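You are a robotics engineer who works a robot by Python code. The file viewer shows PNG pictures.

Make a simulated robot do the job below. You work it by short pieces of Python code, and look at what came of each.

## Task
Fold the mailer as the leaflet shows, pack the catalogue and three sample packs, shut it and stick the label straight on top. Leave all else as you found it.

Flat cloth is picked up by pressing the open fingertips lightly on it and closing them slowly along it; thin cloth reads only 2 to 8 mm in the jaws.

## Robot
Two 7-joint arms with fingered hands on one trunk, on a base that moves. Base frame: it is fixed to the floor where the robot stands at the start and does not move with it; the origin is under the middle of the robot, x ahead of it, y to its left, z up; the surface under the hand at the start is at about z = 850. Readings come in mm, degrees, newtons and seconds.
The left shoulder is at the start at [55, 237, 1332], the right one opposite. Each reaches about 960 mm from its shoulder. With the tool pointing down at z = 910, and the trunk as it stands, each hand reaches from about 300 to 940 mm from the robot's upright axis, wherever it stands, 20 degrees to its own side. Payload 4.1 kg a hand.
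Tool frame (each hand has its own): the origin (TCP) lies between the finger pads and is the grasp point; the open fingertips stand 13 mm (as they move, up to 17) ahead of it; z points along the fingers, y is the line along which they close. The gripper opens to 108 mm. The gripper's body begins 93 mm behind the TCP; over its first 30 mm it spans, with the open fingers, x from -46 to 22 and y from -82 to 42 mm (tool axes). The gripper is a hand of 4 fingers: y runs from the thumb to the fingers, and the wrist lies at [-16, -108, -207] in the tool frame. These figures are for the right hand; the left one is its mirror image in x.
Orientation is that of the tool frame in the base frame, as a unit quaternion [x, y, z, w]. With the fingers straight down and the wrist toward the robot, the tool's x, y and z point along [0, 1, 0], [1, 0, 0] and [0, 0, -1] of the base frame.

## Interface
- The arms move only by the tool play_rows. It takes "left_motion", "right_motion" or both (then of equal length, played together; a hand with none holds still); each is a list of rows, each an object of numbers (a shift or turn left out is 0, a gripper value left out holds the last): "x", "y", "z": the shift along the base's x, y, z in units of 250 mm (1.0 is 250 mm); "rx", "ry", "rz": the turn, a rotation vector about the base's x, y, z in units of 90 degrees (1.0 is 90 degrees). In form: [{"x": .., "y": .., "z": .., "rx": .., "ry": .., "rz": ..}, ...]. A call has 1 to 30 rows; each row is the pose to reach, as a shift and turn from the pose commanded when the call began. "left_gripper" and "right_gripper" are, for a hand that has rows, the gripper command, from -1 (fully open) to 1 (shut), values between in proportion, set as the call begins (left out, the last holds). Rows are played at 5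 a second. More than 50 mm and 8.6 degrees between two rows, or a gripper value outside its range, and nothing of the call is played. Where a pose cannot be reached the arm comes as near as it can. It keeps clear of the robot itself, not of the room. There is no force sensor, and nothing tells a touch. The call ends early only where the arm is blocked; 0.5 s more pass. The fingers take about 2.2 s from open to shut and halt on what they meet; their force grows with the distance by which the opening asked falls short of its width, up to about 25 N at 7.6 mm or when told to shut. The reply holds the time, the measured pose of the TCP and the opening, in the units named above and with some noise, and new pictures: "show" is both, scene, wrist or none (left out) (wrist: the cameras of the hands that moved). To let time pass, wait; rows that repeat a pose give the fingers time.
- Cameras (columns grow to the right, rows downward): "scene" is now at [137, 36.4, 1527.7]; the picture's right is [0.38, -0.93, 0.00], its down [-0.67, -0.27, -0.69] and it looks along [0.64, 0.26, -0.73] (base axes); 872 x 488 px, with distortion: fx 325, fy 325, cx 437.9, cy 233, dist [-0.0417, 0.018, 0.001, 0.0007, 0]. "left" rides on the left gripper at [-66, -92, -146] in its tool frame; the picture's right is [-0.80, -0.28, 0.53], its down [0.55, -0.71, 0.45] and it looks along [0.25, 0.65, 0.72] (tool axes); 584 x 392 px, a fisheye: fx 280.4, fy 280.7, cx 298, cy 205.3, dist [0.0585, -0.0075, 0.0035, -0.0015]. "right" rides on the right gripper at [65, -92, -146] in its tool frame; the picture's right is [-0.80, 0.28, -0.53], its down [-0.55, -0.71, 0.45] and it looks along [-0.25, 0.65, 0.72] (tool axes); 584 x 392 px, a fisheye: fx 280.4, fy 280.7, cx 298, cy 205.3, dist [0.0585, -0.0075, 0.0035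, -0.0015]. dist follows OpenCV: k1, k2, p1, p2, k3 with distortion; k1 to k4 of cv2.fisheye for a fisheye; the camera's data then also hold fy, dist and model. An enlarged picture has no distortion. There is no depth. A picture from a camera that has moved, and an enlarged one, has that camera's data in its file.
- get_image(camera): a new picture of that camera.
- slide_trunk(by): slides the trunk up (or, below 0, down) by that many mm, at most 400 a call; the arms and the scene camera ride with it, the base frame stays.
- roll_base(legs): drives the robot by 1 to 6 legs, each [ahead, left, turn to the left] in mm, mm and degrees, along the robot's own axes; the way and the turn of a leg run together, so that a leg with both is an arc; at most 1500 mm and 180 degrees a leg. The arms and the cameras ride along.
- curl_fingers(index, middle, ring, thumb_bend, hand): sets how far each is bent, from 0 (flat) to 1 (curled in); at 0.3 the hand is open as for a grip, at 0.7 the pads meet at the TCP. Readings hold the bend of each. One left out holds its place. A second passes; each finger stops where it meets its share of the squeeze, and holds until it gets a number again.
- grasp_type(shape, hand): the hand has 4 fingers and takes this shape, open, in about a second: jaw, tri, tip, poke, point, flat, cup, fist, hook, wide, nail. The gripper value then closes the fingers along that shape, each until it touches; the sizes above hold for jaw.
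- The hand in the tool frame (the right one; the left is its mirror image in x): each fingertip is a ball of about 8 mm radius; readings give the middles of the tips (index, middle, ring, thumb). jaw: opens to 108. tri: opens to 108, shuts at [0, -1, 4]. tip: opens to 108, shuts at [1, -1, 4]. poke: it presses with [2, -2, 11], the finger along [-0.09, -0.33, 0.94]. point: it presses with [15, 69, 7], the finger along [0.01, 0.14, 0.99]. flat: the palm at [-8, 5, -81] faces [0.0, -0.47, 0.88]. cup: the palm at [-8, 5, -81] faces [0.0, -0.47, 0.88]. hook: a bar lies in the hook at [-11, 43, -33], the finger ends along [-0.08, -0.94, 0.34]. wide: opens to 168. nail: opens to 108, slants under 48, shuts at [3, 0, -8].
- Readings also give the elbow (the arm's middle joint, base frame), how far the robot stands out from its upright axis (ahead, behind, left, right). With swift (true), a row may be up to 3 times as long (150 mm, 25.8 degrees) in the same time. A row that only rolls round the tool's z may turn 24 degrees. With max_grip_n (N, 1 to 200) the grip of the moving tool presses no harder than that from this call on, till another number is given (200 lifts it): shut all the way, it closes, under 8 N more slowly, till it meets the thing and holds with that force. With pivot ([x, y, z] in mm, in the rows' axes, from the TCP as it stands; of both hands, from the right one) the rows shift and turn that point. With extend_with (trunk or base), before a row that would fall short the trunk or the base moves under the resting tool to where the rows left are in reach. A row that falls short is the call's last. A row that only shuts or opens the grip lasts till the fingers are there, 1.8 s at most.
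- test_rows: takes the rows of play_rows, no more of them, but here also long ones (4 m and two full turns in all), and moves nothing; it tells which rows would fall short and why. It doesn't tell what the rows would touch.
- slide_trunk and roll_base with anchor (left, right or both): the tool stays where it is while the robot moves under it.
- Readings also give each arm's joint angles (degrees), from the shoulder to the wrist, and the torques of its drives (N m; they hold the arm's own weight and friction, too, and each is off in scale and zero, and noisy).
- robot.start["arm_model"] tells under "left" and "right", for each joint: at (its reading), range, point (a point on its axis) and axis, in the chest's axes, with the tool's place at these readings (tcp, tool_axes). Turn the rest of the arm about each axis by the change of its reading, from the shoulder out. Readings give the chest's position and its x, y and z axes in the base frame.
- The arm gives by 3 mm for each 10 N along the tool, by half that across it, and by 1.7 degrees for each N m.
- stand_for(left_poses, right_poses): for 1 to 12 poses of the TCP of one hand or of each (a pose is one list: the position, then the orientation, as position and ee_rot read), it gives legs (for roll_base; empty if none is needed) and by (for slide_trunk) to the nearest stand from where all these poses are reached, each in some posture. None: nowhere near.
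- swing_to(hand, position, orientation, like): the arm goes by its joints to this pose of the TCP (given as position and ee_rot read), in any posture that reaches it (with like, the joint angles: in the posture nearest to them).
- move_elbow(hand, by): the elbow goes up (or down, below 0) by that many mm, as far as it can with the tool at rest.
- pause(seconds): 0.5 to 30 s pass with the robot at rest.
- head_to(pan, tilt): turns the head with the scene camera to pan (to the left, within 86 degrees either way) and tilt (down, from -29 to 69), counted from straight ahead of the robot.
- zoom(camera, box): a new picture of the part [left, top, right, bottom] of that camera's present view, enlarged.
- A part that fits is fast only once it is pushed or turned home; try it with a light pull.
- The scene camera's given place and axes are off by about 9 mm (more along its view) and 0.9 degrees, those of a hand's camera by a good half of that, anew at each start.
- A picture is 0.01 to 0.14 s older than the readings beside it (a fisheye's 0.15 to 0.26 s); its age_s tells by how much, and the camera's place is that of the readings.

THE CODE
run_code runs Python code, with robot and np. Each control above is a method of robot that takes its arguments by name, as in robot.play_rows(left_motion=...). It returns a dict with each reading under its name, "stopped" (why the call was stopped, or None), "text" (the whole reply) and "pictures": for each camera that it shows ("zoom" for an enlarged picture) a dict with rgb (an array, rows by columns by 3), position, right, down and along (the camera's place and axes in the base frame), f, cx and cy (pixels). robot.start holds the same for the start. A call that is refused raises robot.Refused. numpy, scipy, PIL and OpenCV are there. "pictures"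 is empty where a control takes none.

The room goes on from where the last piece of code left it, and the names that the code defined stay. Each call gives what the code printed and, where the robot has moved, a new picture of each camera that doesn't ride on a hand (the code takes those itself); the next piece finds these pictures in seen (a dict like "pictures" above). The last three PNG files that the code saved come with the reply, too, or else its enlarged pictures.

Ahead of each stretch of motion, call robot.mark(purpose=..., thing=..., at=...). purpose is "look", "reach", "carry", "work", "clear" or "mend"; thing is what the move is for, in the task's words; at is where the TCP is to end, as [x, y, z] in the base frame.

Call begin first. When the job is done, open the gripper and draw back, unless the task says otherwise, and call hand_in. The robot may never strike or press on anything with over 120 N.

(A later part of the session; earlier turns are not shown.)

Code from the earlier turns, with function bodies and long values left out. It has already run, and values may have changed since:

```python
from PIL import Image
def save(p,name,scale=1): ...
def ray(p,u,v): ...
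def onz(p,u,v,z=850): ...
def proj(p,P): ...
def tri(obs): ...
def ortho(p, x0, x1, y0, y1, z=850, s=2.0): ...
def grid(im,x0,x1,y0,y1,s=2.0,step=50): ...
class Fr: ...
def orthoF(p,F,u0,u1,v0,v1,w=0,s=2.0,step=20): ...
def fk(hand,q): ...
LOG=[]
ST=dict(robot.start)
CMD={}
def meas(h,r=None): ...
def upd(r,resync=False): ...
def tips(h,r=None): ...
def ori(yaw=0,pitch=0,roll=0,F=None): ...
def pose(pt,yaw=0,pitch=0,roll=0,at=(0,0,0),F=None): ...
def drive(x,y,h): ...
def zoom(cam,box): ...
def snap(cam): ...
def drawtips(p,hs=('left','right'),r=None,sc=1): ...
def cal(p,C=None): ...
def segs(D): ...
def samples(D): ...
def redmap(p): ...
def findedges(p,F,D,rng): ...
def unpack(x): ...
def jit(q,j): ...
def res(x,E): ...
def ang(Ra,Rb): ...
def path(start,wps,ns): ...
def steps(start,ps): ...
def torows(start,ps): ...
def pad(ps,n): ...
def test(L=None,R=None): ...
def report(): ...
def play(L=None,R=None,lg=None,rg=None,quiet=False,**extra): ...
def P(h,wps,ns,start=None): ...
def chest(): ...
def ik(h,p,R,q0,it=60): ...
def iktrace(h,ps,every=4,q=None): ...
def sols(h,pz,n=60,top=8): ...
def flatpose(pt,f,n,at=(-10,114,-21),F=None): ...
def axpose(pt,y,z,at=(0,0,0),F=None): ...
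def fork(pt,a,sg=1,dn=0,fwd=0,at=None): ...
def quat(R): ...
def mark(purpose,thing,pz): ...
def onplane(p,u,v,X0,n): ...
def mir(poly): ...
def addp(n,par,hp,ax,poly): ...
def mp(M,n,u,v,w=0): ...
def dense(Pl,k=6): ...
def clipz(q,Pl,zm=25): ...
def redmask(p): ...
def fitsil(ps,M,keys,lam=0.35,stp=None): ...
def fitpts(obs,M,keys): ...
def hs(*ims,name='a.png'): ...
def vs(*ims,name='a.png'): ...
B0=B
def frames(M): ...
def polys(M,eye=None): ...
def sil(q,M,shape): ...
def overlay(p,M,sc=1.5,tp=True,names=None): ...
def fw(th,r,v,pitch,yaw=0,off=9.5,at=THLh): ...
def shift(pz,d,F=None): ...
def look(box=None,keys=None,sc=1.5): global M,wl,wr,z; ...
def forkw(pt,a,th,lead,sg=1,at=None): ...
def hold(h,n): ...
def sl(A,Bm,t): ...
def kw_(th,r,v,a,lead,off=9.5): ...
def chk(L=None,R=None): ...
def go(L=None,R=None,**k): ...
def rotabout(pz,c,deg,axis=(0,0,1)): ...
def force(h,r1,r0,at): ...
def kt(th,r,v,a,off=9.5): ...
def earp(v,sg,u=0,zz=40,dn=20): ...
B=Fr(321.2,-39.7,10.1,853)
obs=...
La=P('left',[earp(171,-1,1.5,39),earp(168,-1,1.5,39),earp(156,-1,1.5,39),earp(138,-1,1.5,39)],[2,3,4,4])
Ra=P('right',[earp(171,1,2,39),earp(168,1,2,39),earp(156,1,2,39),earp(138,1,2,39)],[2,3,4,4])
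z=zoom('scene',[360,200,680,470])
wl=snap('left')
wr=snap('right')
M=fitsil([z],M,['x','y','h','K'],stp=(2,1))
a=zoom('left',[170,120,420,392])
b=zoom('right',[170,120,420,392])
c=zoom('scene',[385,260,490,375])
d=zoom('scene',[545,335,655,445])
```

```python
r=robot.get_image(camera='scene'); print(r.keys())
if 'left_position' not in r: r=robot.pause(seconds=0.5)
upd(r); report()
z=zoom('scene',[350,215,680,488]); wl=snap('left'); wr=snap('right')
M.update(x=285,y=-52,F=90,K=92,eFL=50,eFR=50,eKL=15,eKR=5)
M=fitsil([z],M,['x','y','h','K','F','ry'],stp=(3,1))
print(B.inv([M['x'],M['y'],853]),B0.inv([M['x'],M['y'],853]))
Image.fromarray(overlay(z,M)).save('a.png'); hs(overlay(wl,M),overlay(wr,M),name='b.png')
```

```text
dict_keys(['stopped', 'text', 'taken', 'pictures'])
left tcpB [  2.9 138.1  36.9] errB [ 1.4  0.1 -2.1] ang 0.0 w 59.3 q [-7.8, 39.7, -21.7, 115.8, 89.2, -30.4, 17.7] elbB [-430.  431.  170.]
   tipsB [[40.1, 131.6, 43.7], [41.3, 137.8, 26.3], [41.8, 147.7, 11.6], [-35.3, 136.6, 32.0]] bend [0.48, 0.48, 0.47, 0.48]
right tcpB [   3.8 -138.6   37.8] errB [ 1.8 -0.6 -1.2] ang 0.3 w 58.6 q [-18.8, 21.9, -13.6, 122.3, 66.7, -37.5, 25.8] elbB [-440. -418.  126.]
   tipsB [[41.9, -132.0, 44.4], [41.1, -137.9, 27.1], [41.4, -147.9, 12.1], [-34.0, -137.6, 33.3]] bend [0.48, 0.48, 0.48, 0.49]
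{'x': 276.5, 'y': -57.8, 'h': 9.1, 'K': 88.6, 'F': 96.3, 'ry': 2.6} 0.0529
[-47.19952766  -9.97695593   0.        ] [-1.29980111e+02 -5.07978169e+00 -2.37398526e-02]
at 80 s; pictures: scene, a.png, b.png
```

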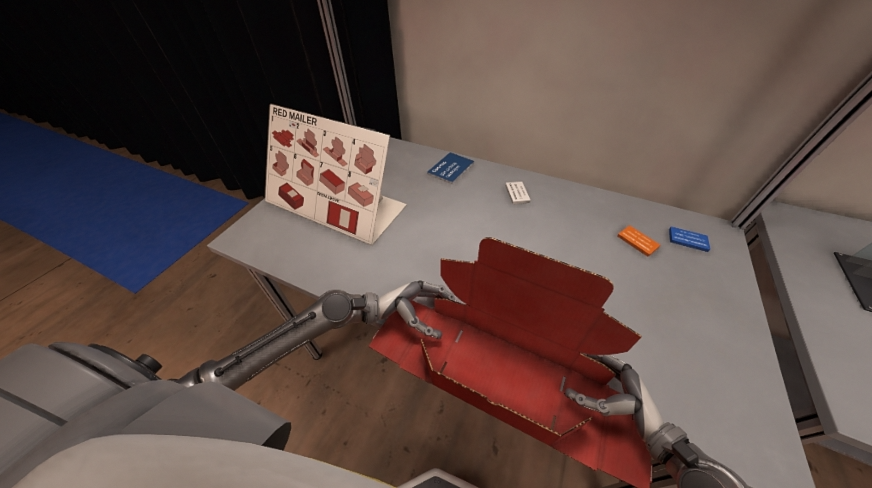

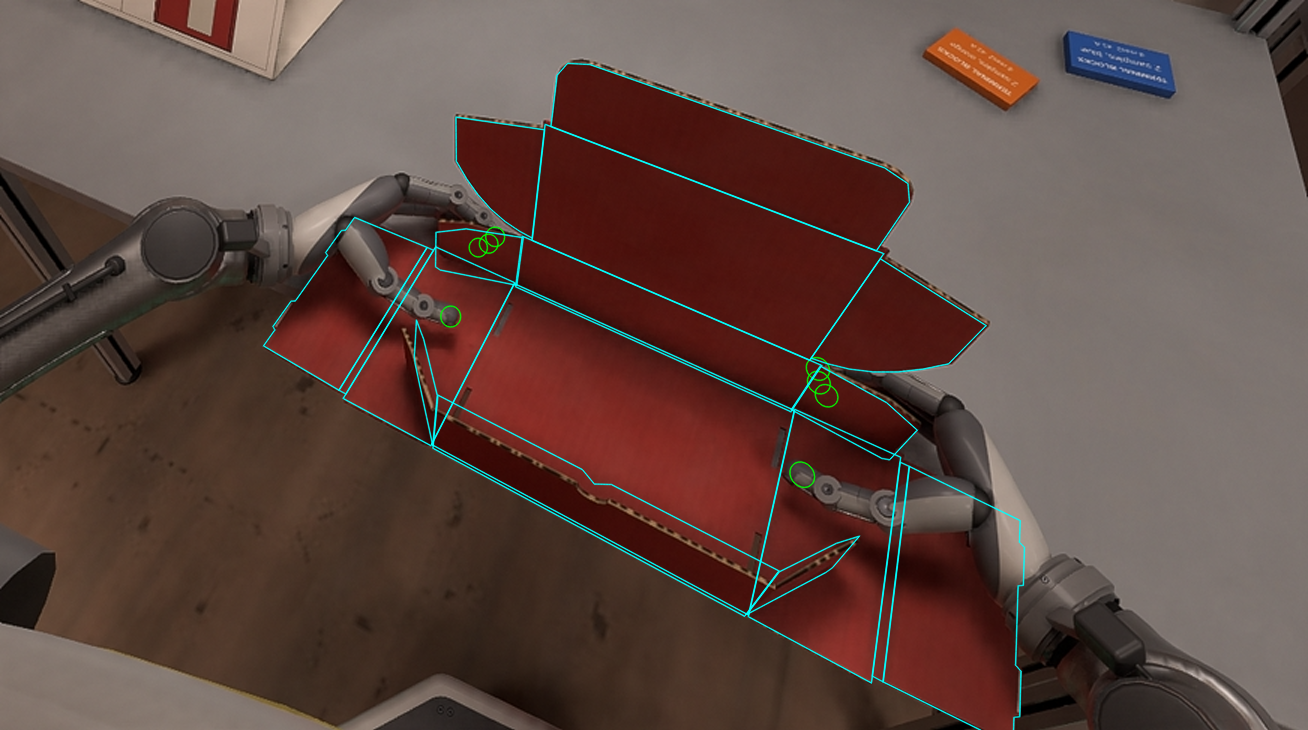

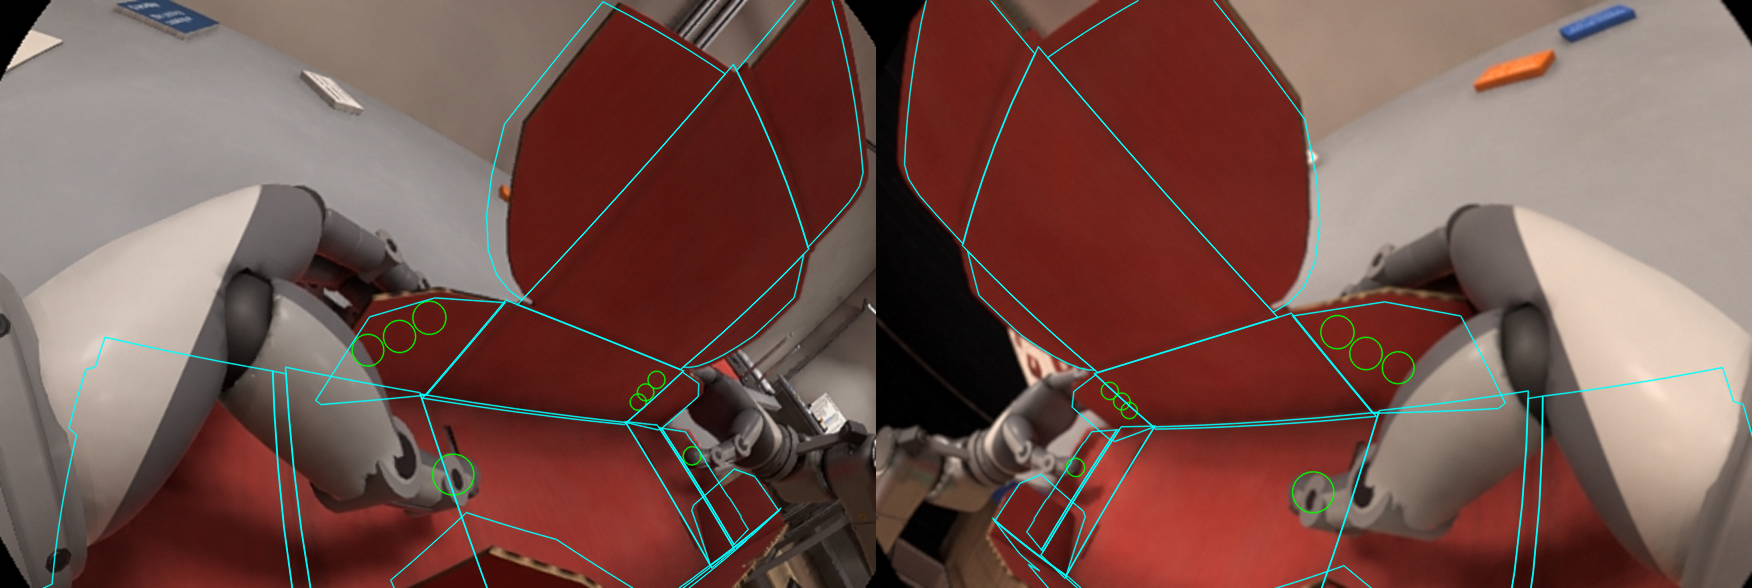

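```python
Bprev=B
o=B0.P(-79,-10,0); B=Fr(o[0],o[1],11.7,853)
print(B.inv([M['x'],M['y'],853]),B.inv(tips('left')).round(0),B.inv(tips('right')).round(0))
CMD['left']=meas('left'); CMD['right']=meas('right')
TW_L=(3,-37.5,2.5); TW_R=(-3,-37.5,2.5)
La=P('left',[fork((15,138,37),90,sg=-1,dn=20,at=TW_L),fork((67,134,37),90,sg=-1,dn=20,at=TW_L)],[5,8])
Ra=P('right',[fork((15,-134,37),90,sg=1,dn=20,at=TW_R),fork((67,-134,37),90,sg=1,dn=20,at=TW_R)],[5,8])
mark('mend','mailer',Ra[-1])
r=go(La,Ra)
z=zoom('scene',[350,180,680,470]); wl=snap('left'); wr=snap('right')
M.update(x=B.o[0],y=B.o[1],h=11.7,ry=0,F=88,K=88,eFL=45,eFR=45,eKL=5,eKR=5)
M=fitsil([z],M,['x','y','h','K'],stp=(3,1))
print(B.inv([M['x'],M['y'],853]))
Image.fromarray(overlay(z,M)).save('a.png'); hs(overlay(wl,M),overlay(wr,M),name='b.png')
```

```text
[-51.15003186   2.61811286   0.        ] [[ 40. 142.  44.]
 [ 41. 148.  26.]
 [ 42. 158.  12.]
 [-35. 149.  32.]] [[  35. -122.   44.]
 [  34. -128.   27.]
 [  34. -138.   12.]
 [ -41. -125.   33.]]
left 13 [11.8  0.4]
right 13 [13.5  0.5]
every row is in reach
t 82.6
left tcpB [103.2 134.9  41.8] errB [-1.3 -0.5  1.1] ang 0.5 w 59.6 q [5.4, 34.9, -23.7, 104.2, 86.7, -31.6, 22.3] elbB [-331.  428.  157.]
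   tipsB [[140.4, 128.3, 48.5], [141.6, 134.3, 31.0], [142.0, 144.1, 16.2], [65.0, 133.4, 37.0]] bend [0.48, 0.48, 0.47, 0.48]
right tcpB [ 102.9 -135.9   38.4] errB [-1.6 -0.6 -2.3] ang 0.2 w 59.0 q [-3.0, 23.6, -12.0, 108.6, 73.4, -39.8, 25.0] elbB [-343. -405.  120.]
   tipsB [[140.9, -129.1, 45.3], [140.2, -135.0, 28.0], [140.7, -145.0, 13.0], [65.1, -135.0, 33.6]] bend [0.48, 0.48, 0.48, 0.49]
{'x': 322.1, 'y': -52.4, 'h': 11.5, 'K': 80.0} 0.0587
[-5.42390205 -1.3693423   0.        ]
at 83 s; pictures: scene, a.png, b.png
```

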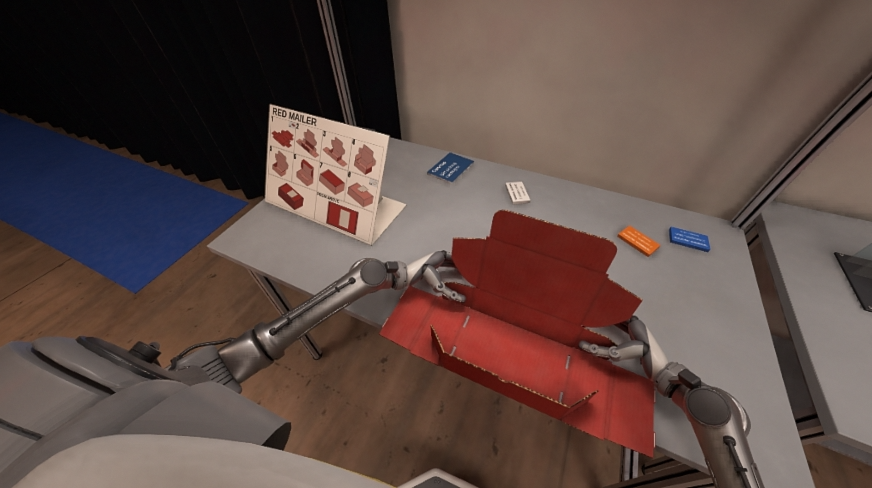

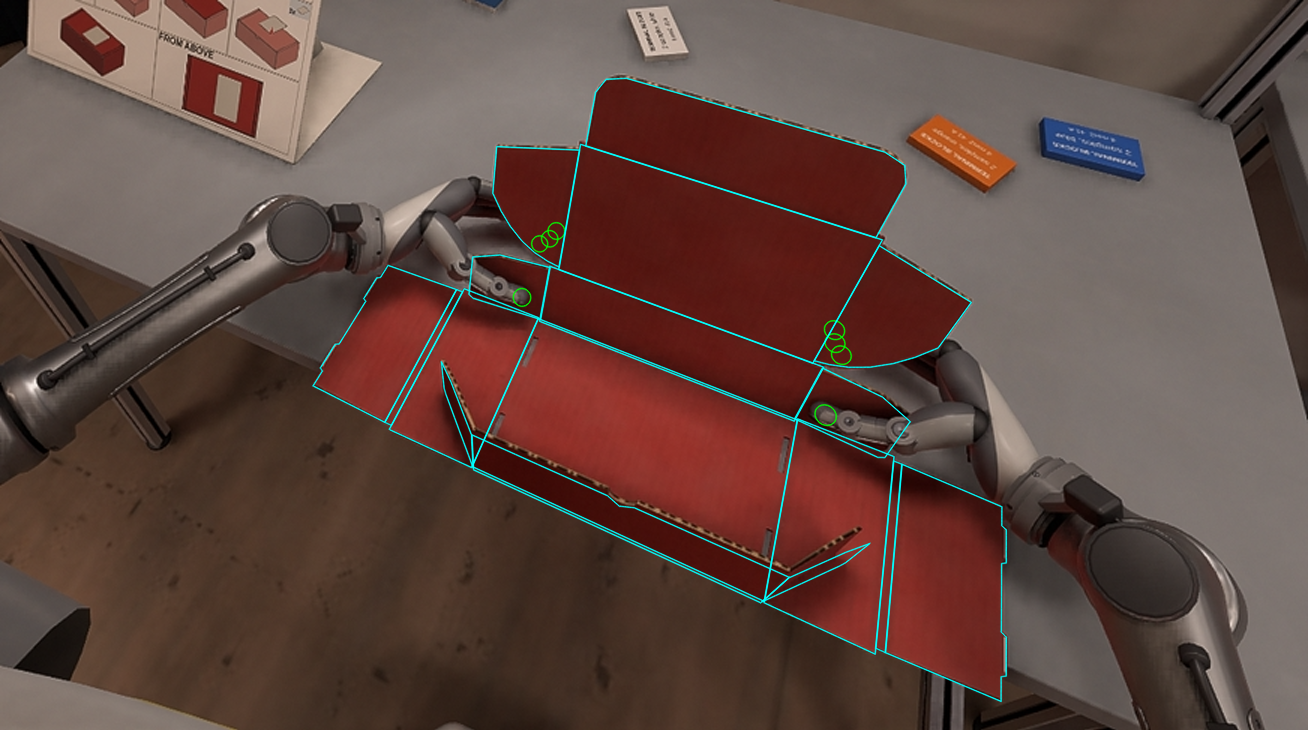

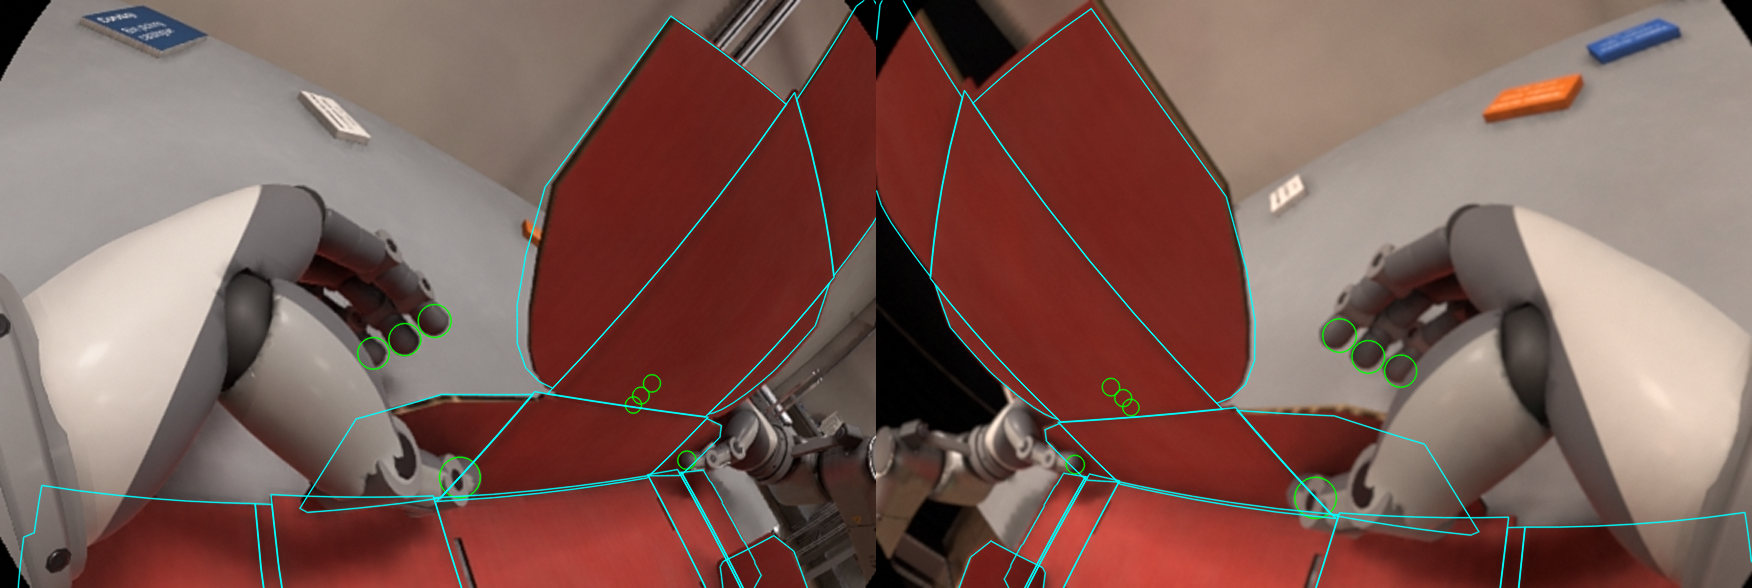

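```python
B=Fr(322.1,-52.4,11.5,853); M.update(F=91,eFL=47,eFR=55)
CMD['left']=meas('left'); CMD['right']=meas('right')
holdL=pose((-2,38,5),-78,1)
Rs=CMD['left'][1]; print(ang(Rs,holdL[1]))
La=P('left',[(B.P(92,180,48),Rs),(B.P(55,222,66),sl(Rs,holdL[1],.1)),(B.P(8,205,112),sl(Rs,holdL[1],.38)),(B.P(0,110,135),sl(Rs,holdL[1],.78)),(B.P(-2,42,85),holdL[1]),shift(holdL,(0,0,20)),holdL],[3,3,4,6,4,3,5])
RW=(-26.3,38,-0.3); RWL=(26.3,38,-0.3)
def ek(u,v,zz,a,dn,lead,sg=1): return fork((u,-sg*v,zz),a,sg=sg,dn=dn,fwd=-lead,at=RW if sg>0 else RWL)
Ra=hold('right',3)+P('right',[ek(125,165,17,80,16,10),ek(97,177,17,72,12,20)],[6,6])
chk(La,Ra); iktrace('left',La)
for p_,R_ in La[::2]: print(B.inv(p_+np.array([(10,62,4),(28,62,0),(7,-61,3),(-66,-92,-146),(16,-108,-207)])@R_.T).round(0).tolist())
p_,R_=Ra[-1]; print(B.inv(p_+np.array([(9,38,4),RW,TW_R,(-51,35,-85),(-16,-108,-207)])@R_.T).round(0).tolist())
```

```text
100.82038252499285
left 28 [24.9  7.9]
right 28 [6.5 2.7]
every row is in reach
3 [  2.  40. -17. 105.  98. -37.  13.] 0.0 elb [-355.  461.  177.] wr [-24. 398. 108.]
7 [ -1.  49. -13. 114. 101. -46.   2.] 0.0 elb [-373.  504.  216.] wr [-41. 427. 175.]
11 [  7.  54. -20. 126.  89. -52.  -2.] 0.0 elb [-329.  523.  244.] wr [-20. 371. 256.]
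15 [ 20.  49. -34. 133.  71. -62.  -0.] 0.0 elb [-249.  497.  241.] wr [ -6. 264. 311.]
19 [ 28.  39. -51. 130.  53. -70.  -6.] 0.0 elb [-192.  434.  213.] wr [ -9. 155. 290.]
23 [ 24.  36. -55. 123.  48. -64. -12.] 0.0 elb [-215.  423.  191.] wr [ -9. 151. 224.]
27 [ 24.  36. -55. 121.  48. -62. -13.] 0.0 elb [-219.  421.  187.] wr [ -9. 151. 210.]
[[166.0, 148.0, 32.0], [166.0, 157.0, 17.0], [43.0, 147.0, 36.0], [13.0, 264.0, 154.0], [-3.0, 348.0, 98.0]]
[[154.0, 180.0, 37.0], [154.0, 189.0, 21.0], [31.0, 180.0, 41.0], [0.0, 296.0, 159.0], [-16.0, 380.0, 102.0]]
[[131.0, 209.0, 50.0], [132.0, 220.0, 35.0], [8.0, 217.0, 48.0], [-21.0, 328.0, 172.0], [-29.0, 417.0, 119.0]]
[[103.0, 212.0, 73.0], [107.0, 224.0, 59.0], [-17.0, 235.0, 62.0], [-45.0, 336.0, 194.0], [-38.0, 430.0, 151.0]]
[[73.0, 192.0, 105.0], [81.0, 205.0, 94.0], [-39.0, 238.0, 84.0], [-68.0, 323.0, 227.0], [-40.0, 419.0, 200.0]]
[[61.0, 163.0, 123.0], [72.0, 176.0, 114.0], [-39.0, 230.0, 98.0], [-73.0, 299.0, 248.0], [-27.0, 391.0, 239.0]]
[[52.0, 123.0, 134.0], [65.0, 135.0, 129.0], [-34.0, 208.0, 108.0], [-75.0, 262.0, 263.0], [-15.0, 346.0, 273.0]]
[[42.0, 80.0, 139.0], [57.0, 89.0, 137.0], [-26.0, 180.0, 118.0], [-78.0, 220.0, 273.0], [-8.0, 291.0, 301.0]]
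[[32.0, 37.0, 132.0], [49.0, 44.0, 133.0], [-18.0, 148.0, 118.0], [-81.0, 177.0, 272.0], [-6.0, 232.0, 316.0]]
[[22.0, -7.0, 100.0], [40.0, -3.0, 103.0], [-9.0, 112.0, 96.0], [-85.0, 131.0, 246.0], [-9.0, 168.0, 304.0]]
[[21.0, -19.0, 61.0], [38.0, -15.0, 65.0], [-8.0, 101.0, 60.0], [-86.0, 119.0, 208.0], [-10.0, 152.0, 269.0]]
[[21.0, -21.0, 22.0], [38.0, -17.0, 26.0], [-8.0, 99.0, 21.0], [-86.0, 117.0, 169.0], [-10.0, 150.0, 230.0]]
[[21.0, -21.0, 11.0], [38.0, -17.0, 15.0], [-8.0, 99.0, 9.0], [-86.0, 117.0, 158.0], [-10.0, 150.0, 219.0]]
[[21.0, -21.0, 4.0], [38.0, -17.0, 8.0], [-8.0, 99.0, 3.0], [-86.0, 117.0, 151.0], [-10.0, 150.0, 212.0]]
[[106.0, -162.0, 48.0], [97.0, -177.0, 17.0], [35.0, -186.0, 66.0], [115.0, -263.0, 12.0], [39.0, -400.0, 121.0]]
at 83 s; pictures: scene
```

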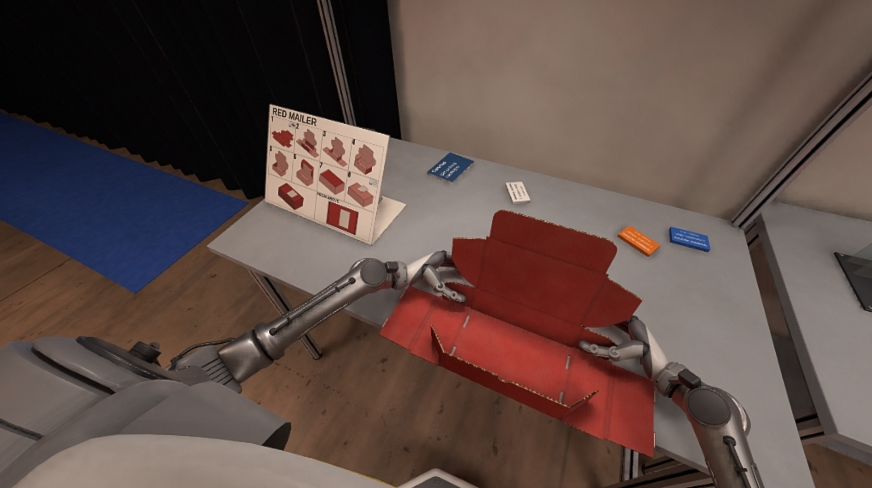

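```python
mark('reach','mailer ears',Ra[-1])
r=play(La,Ra,lg=-0.286)
z=zoom('scene',[350,180,680,470]); wl=snap('left'); wr=snap('right')
M=fitsil([z],M,['x','y','h','K'],stp=(2,1))
print(B.inv([M['x'],M['y'],853]),ST['left_fingertips'])
Image.fromarray(overlay(z,M)).save('a.png'); hs(overlay(wl,M),overlay(wr,M),name='b.png')
```

```text
t 89.4
left tcpB [-1.  40.6 11. ] errB [1.  2.6 6. ] ang 1.4 w 108.2 q [22.9, 36.1, -54.7, 122.3, 47.2, -62.5, -13.1] elbB [-223.  424.  186.]
   tipsB [[3.1, -20.8, 9.3], [20.7, -17.3, 9.2], [38.5, -14.1, 13.5], [-5.4, 102.7, 7.3]] bend [0.3, 0.3, 0.3, 0.31]
right tcpB [  71.1 -177.3   57.5] errB [0.4 0.9 2.6] ang 0.3 w 59.0 q [1.6, 35.0, -10.0, 105.2, 92.9, -59.5, 35.9] elbB [-302. -468.  160.]
   tipsB [[106.4, -161.8, 50.6], [100.3, -167.1, 34.2], [97.0, -176.2, 19.0], [35.1, -185.5, 67.2]] bend [0.48, 0.48, 0.48, 0.49]
{'x': 322.1, 'y': -52.7, 'h': 11.5, 'K': 79.9} 0.1123
[-0.01780761 -0.25700616  0.        ] [[-8.6, 60.9, 3.8], [9.4, 61.0, 4.1], [27.5, 61.7, 0.1], [8.4, -61.8, 1.6]]
at 89 s; pictures: scene, a.png, b.png
```

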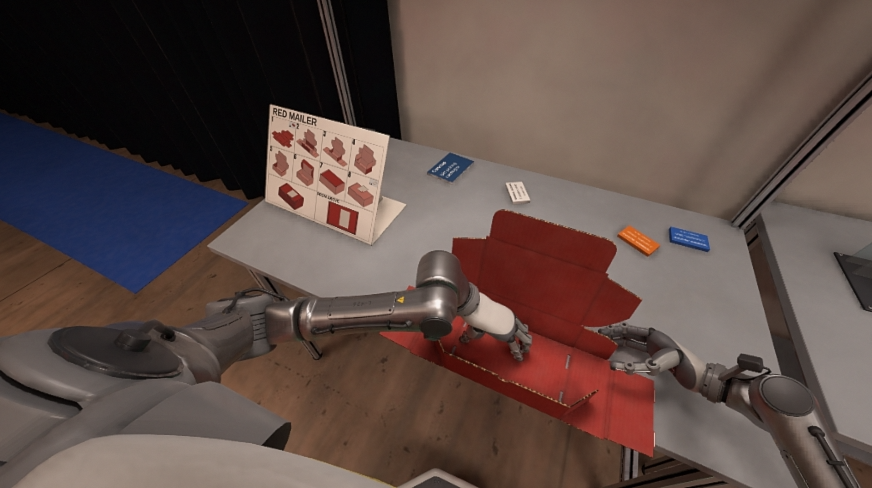

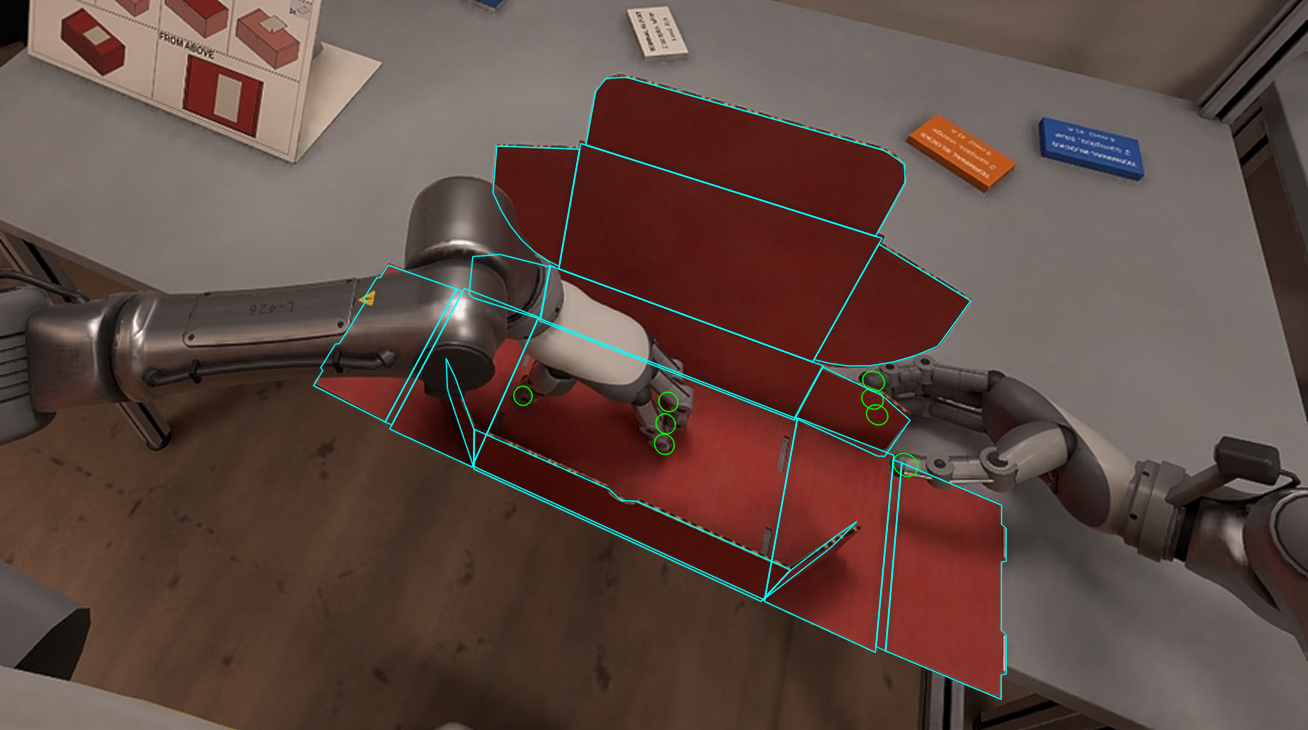

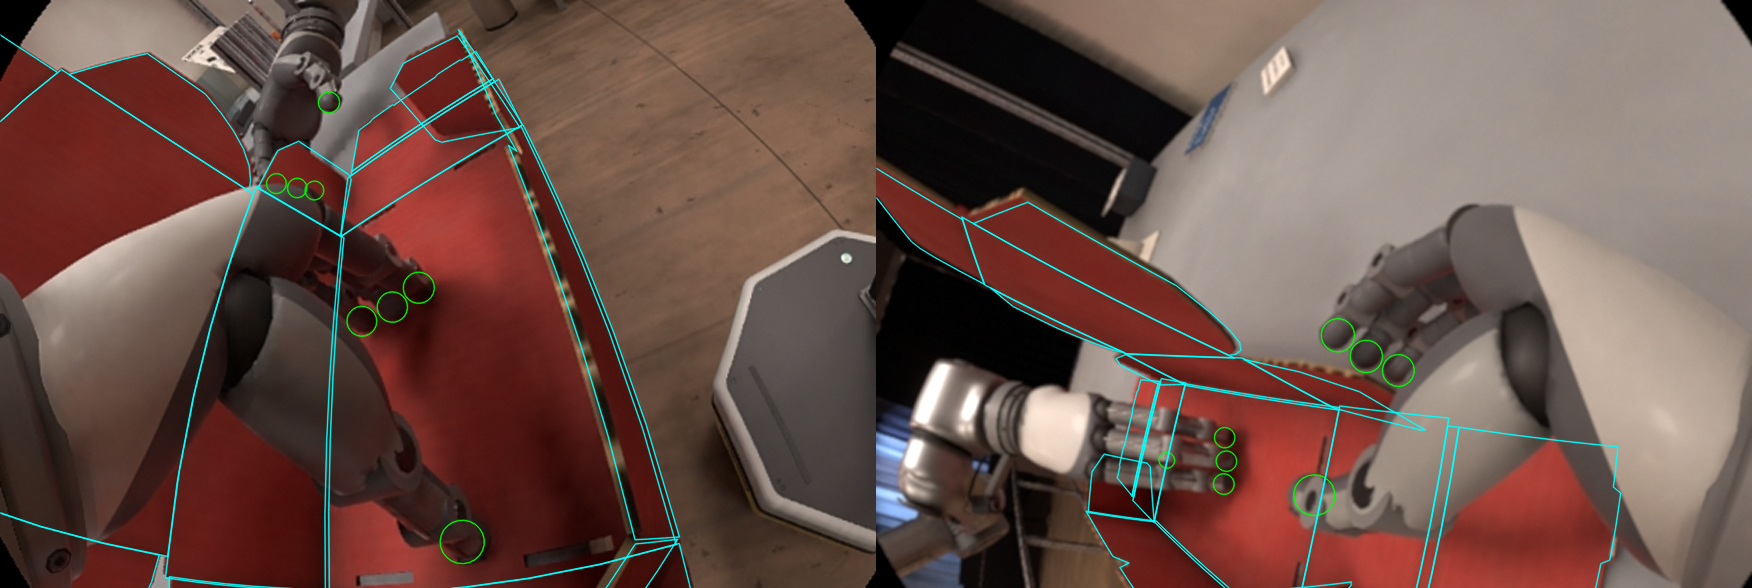

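```python
CMD['right']=meas('right')
La=P('left',[pose((-2,38,3),-78,0)],[3])
Ra=P('right',[ek(84,178,17,72,12,20),ek(64,176,17,72,12,20),ek(43,166,16,74,12,19),ek(36,152,15,82,13,12),ek(37,135,15,89,15,3)],[3,3,3,3,3])
mark('work','mailer ears',Ra[-1])
r=go(La,Ra)
z=zoom('scene',[450,250,680,470]); wl=snap('left'); wr=snap('right')
M.update(eKR=90,eFR=85,K=88)
Image.fromarray(overlay(z,M)).save('a.png'); hs(overlay(wl,M),overlay(wr,M),name='b.png')
```

```text
left 15 [0.8 0.4]
right 15 [8.9 4.3]
every row is in reach
t 92.8
left tcpB [-0.8 40.5 11.4] errB [1.2 2.5 8.4] ang 2.2 w 103.5 q [23.1, 36.0, -54.8, 122.1, 47.2, -62.4, -13.2] elbB [-223.  424.  186.]
   tipsB [[3.2, -21.0, 9.4], [20.8, -17.4, 9.5], [38.6, -14.3, 13.9], [-6.1, 101.9, 8.9]] bend [0.3, 0.3, 0.3, 0.34]
right tcpB [  -1.4 -130.6   40.7] errB [-0.9 -1.1 -0.7] ang 0.2 w 59.0 q [-17.0, 23.4, -10.4, 119.0, 80.9, -41.6, 19.3] elbB [-434. -407.  127.]
   tipsB [[34.7, -122.6, 46.2], [35.3, -127.2, 28.3], [35.7, -135.9, 13.2], [-39.3, -131.0, 37.4]] bend [0.49, 0.48, 0.48, 0.47]
at 93 s; pictures: scene, a.png, b.png
```

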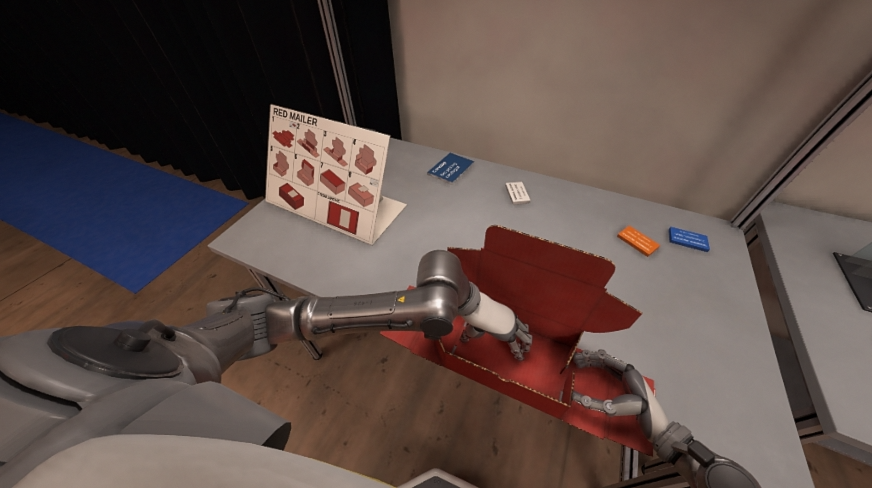

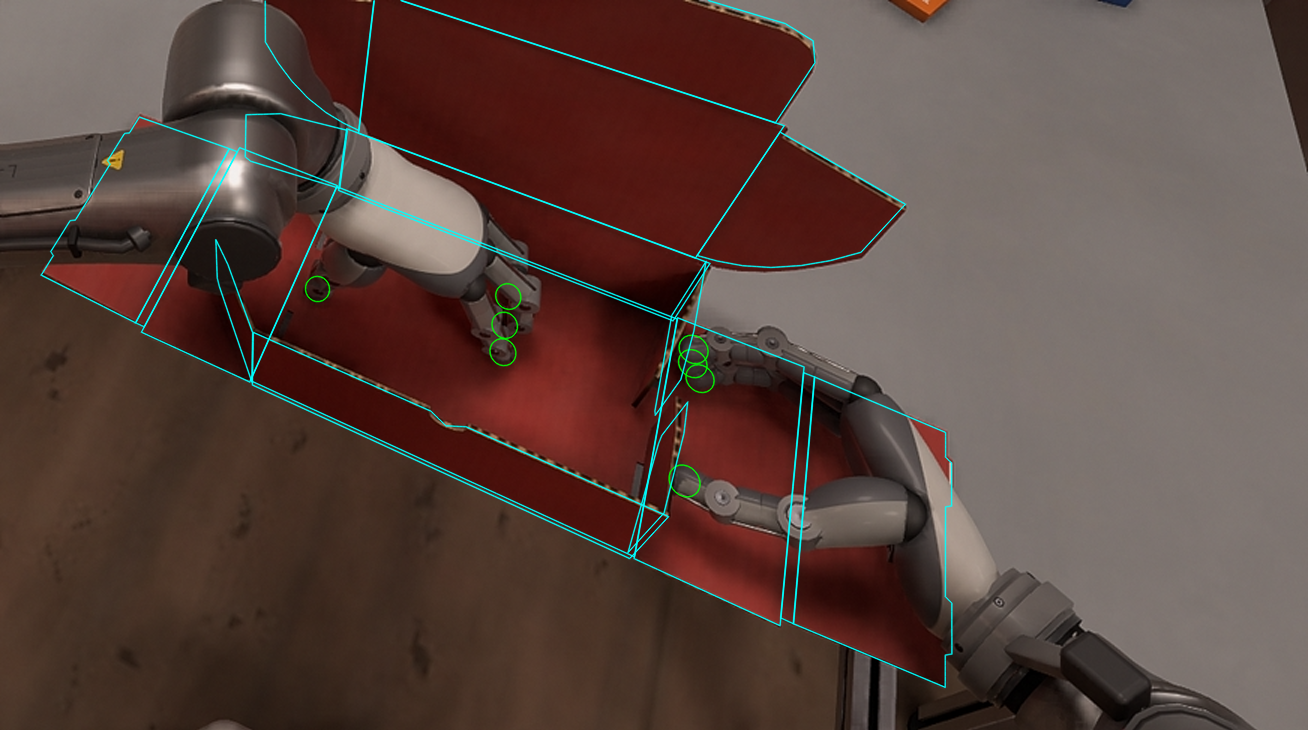

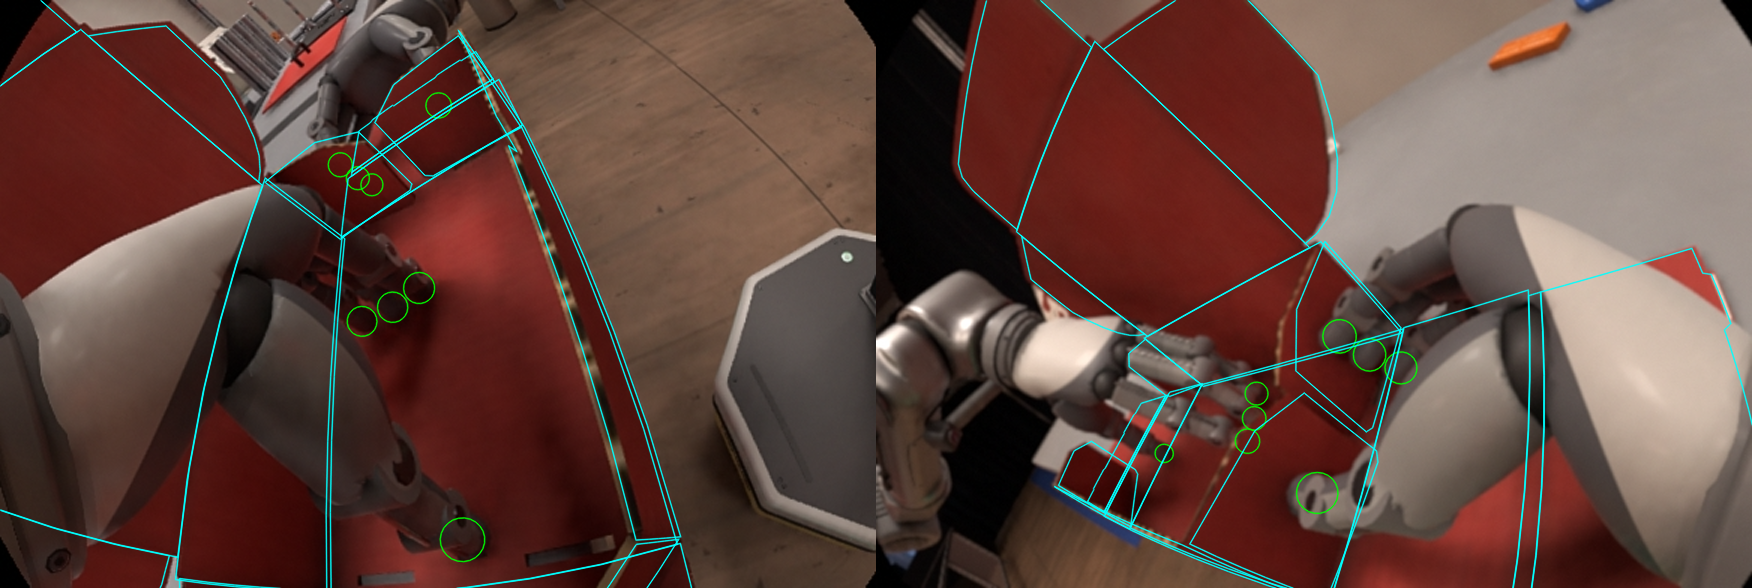

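```python
def sal(v,sg,u=0,zz=41): return fork((u,-sg*v,zz),90,sg=sg,dn=15,fwd=3,at=(0,0,0))
Ra=P('right',[sal(81,1,0.5)],[8])
mark('work','mailer ears',Ra[-1])
r=go(None,Ra)
z=zoom('scene',[450,250,680,470]); M.update(eKR=146,eFR=143); i1=overlay(z,M,1.2)
Ra=P('right',[sal(146,1,0.5)],[7])
mark('clear','mailer ears',Ra[-1])
r=go(None,Ra)
z=zoom('scene',[450,250,680,470]); wl=snap('left'); wr=snap('right')
M.update(eKR=90,eFR=90,K=88)
vs(i1,overlay(z,M,1.2)); hs(overlay(wl,M),overlay(wr,M),name='b.png')
```

```text
right 8 [7.8 0.9]
every row is in reach
t 95.0
left tcpB [-0.9 40.6 11.2] errB [1.1 2.6 8.2] ang 2.0 w 103.6 q [23.2, 36.0, -54.9, 122.1, 47.2, -62.7, -13.1] elbB [-223.  424.  186.]
   tipsB [[2.9, -20.9, 9.0], [21.3, -18.9, 9.2], [38.4, -14.3, 13.4], [-6.0, 102.1, 9.0]] bend [0.3, 0.3, 0.3, 0.34]
right tcpB [ -0.8 -82.1  41.7] errB [-1.3 -1.1  0.7] ang 0.2 w 58.1 q [-19.2, 15.0, -15.1, 120.9, 66.9, -36.4, 22.5] elbB [-455. -348.  111.]
   tipsB [[35.6, -78.2, 50.1], [36.6, -82.3, 31.0], [36.8, -91.0, 16.0], [-35.7, -77.5, 37.6]] bend [0.48, 0.48, 0.48, 0.48]
right 7 [11.9  0. ]
every row is in reach
t 97.4
left tcpB [-0.9 40.7 11.3] errB [1.1 2.7 8.3] ang 2.0 w 103.4 q [23.2, 35.9, -54.9, 122.1, 47.2, -62.6, -13.2] elbB [-221.  425.  186.]
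   tipsB [[3.0, -20.8, 9.1], [21.3, -18.8, 9.3], [38.4, -14.2, 13.5], [-6.0, 102.2, 9.1]] bend [0.3, 0.3, 0.3, 0.34]
right tcpB [  -0.2 -147.    39.6] errB [-0.7 -1.  -1.4] ang 0.2 w 61.2 q [-19.9, 22.4, -9.2, 119.7, 81.0, -36.9, 16.3] elbB [-452. -398.  133.]
   tipsB [[38.1, -141.1, 47.6], [37.6, -147.9, 28.6], [37.4, -155.8, 13.8], [-37.3, -142.6, 34.7]] bend [0.48, 0.48, 0.48, 0.46]
at 97 s; pictures: scene, a.png, b.png
```

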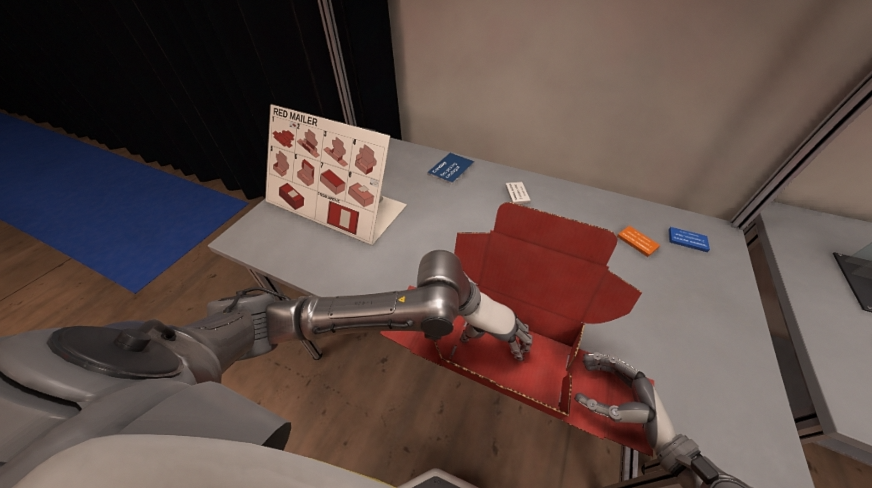

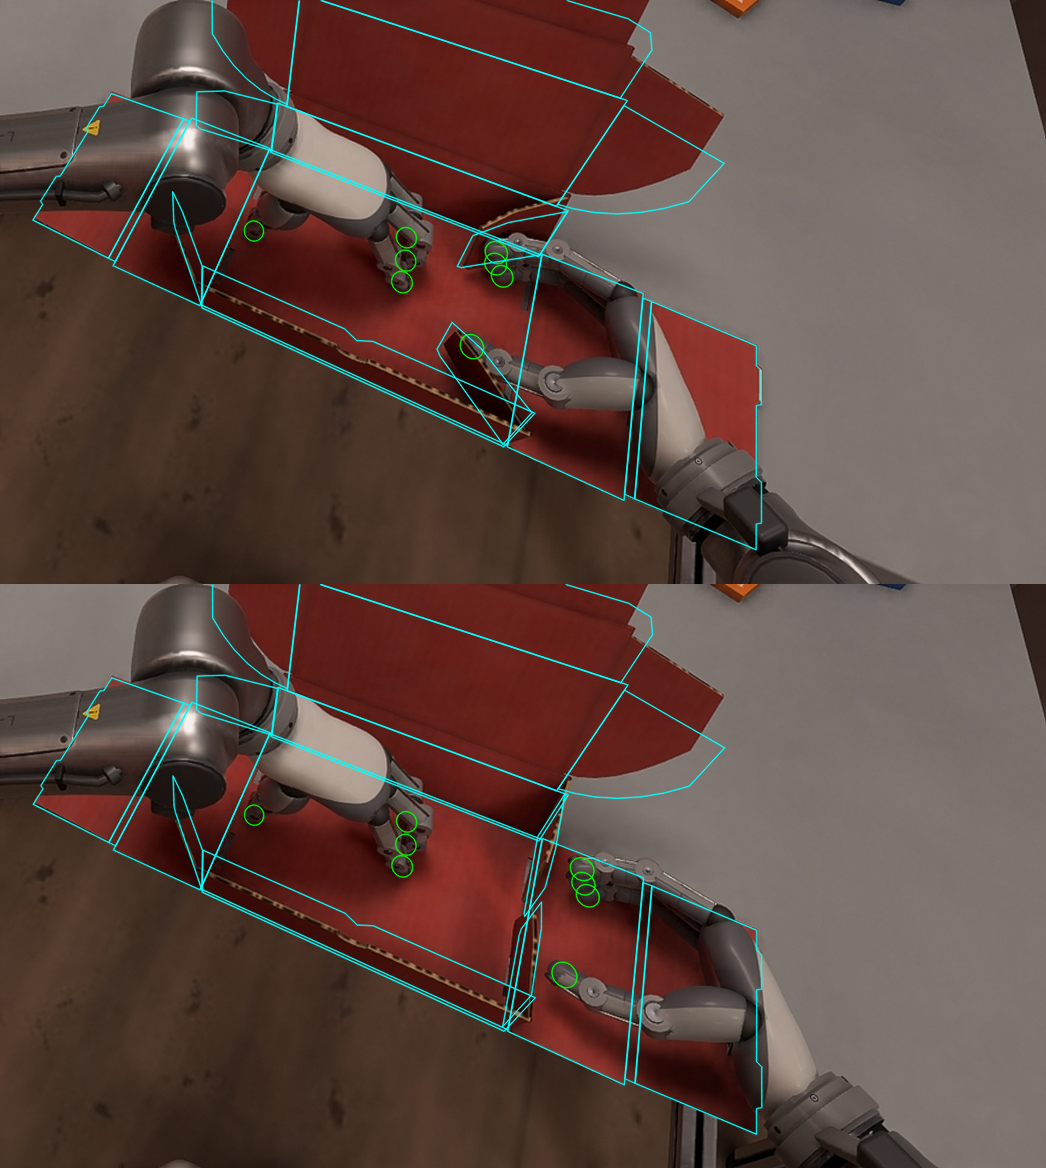

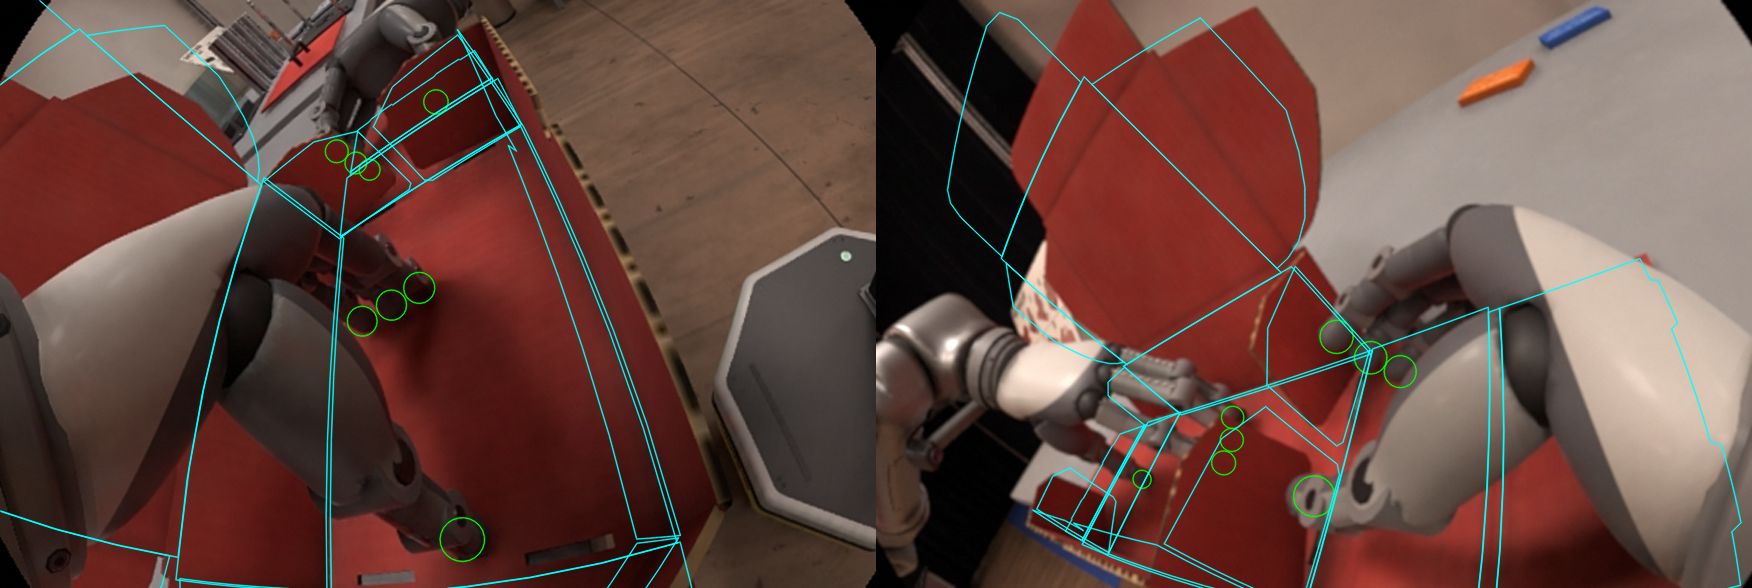

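```python
z=zoom('scene',[350,180,680,470]); M.update(K=76,F=77,eKR=92,eFR=92)
M=fitsil([z,wl],M,['K','F'],stp=(2,1))
holdR=pose((-2,-32,3.5),78,0.5)
Rs=CMD['right'][1]; print(ang(Rs,holdR[1]))
Ra=hold('right',5)+P('right',[(B.P(0,-185,70),sl(Rs,holdR[1],.1)),(B.P(0,-160,130),sl(Rs,holdR[1],.45)),(B.P(-2,-75,132),sl(Rs,holdR[1],.85)),(B.P(-2,-34,85),holdR[1]),shift(holdR,(0,0,21)),holdR],[3,5,6,4,3,4])
e0=ek(101,177,17,72,12,20,-1); Ls=CMD['left'][1]; print(ang(Ls,e0[1]))
La=P('left',[(B.P(-2,42,85),Ls),(B.P(2,115,135),sl(Ls,e0[1],.22)),(B.P(20,210,115),sl(Ls,e0[1],.6)),(B.P(62,226,68),sl(Ls,e0[1],.92)),shift(e0,(2,22,2)),e0],[5,4,6,5,3,3])
chk(La,Ra)
for i in range(0,30,2):
    p_,R_=La[min(i,len(La)-1)]; q_,S_=Ra[i]
    print(i,B.inv(p_+np.array([(-9,45,4),(28,45,0),(7,-45,3)])@R_.T).round(0).tolist(),B.inv(q_+np.array([(9,55,4),(-28,55,0),(-7,-55,3),(-51,35,-85)])@S_.T).round(0).tolist())
```

```text
{'K': 74.8, 'F': 78.6} 0.3468
105.0521919437129
107.54403166407238
left 30 [26.8  7.8]
right 30 [23.9  8.2]
every row is in reach
0 [[-1.0, -7.0, 11.0], [35.0, 0.0, 15.0], [-5.0, 84.0, 12.0]] [[56.0, -142.0, 49.0], [55.0, -156.0, 15.0], [-54.0, -142.0, 33.0], [31.0, -243.0, 14.0]]
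2 [[-1.0, -6.0, 46.0], [35.0, 1.0, 50.0], [-5.0, 85.0, 47.0]] [[56.0, -142.0, 49.0], [55.0, -156.0, 15.0], [-54.0, -142.0, 33.0], [31.0, -243.0, 14.0]]
4 [[-1.0, -4.0, 81.0], [35.0, 4.0, 85.0], [-5.0, 87.0, 82.0]] [[56.0, -142.0, 49.0], [55.0, -156.0, 15.0], [-54.0, -142.0, 33.0], [31.0, -243.0, 14.0]]
6 [[3.0, 25.0, 116.0], [39.0, 36.0, 115.0], [-9.0, 116.0, 112.0]] [[54.0, -168.0, 70.0], [57.0, -184.0, 36.0], [-54.0, -177.0, 48.0], [39.0, -272.0, 40.0]]
8 [[14.0, 71.0, 137.0], [46.0, 87.0, 129.0], [-13.0, 157.0, 127.0]] [[52.0, -168.0, 97.0], [59.0, -187.0, 65.0], [-53.0, -192.0, 68.0], [50.0, -276.0, 78.0]]
10 [[27.0, 109.0, 135.0], [55.0, 129.0, 121.0], [-14.0, 190.0, 124.0]] [[47.0, -148.0, 130.0], [61.0, -169.0, 103.0], [-48.0, -194.0, 94.0], [64.0, -256.0, 130.0]]
12 [[40.0, 148.0, 128.0], [63.0, 170.0, 108.0], [-14.0, 221.0, 117.0]] [[39.0, -123.0, 147.0], [60.0, -146.0, 126.0], [-41.0, -191.0, 109.0], [74.0, -225.0, 168.0]]
14 [[51.0, 176.0, 117.0], [66.0, 198.0, 92.0], [-15.0, 239.0, 110.0]] [[29.0, -92.0, 146.0], [56.0, -113.0, 131.0], [-33.0, -177.0, 112.0], [77.0, -181.0, 187.0]]
16 [[69.0, 193.0, 97.0], [75.0, 214.0, 67.0], [-7.0, 244.0, 96.0]] [[19.0, -53.0, 142.0], [51.0, -71.0, 134.0], [-25.0, -152.0, 116.0], [74.0, -126.0, 202.0]]
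18 [[93.0, 204.0, 71.0], [91.0, 222.0, 39.0], [11.0, 242.0, 79.0]] [[10.0, -21.0, 137.0], [45.0, -35.0, 134.0], [-17.0, -127.0, 121.0], [67.0, -77.0, 211.0]]
20 [[110.0, 201.0, 55.0], [103.0, 217.0, 23.0], [26.0, 233.0, 71.0]] [[4.0, 6.0, 116.0], [40.0, -4.0, 117.0], [-10.0, -104.0, 110.0], [60.0, -35.0, 200.0]]
22 [[118.0, 183.0, 48.0], [109.0, 198.0, 15.0], [33.0, 211.0, 67.0]] [[1.0, 22.0, 81.0], [37.0, 14.0, 85.0], [-7.0, -89.0, 82.0], [55.0, -11.0, 170.0]]
24 [[117.0, 166.0, 46.0], [107.0, 181.0, 13.0], [32.0, 194.0, 65.0]] [[1.0, 23.0, 37.0], [37.0, 16.0, 41.0], [-7.0, -87.0, 37.0], [55.0, -9.0, 126.0]]
26 [[116.0, 161.0, 46.0], [107.0, 176.0, 13.0], [31.0, 189.0, 65.0]] [[1.0, 24.0, 13.0], [37.0, 16.0, 17.0], [-7.0, -87.0, 13.0], [55.0, -9.0, 102.0]]
28 [[116.0, 161.0, 46.0], [107.0, 176.0, 13.0], [31.0, 189.0, 65.0]] [[1.0, 24.0, 3.0], [37.0, 16.0, 7.0], [-7.0, -87.0, 3.0], [55.0, -9.0, 92.0]]
at 97 s; pictures: scene, 191_zoom.png
```

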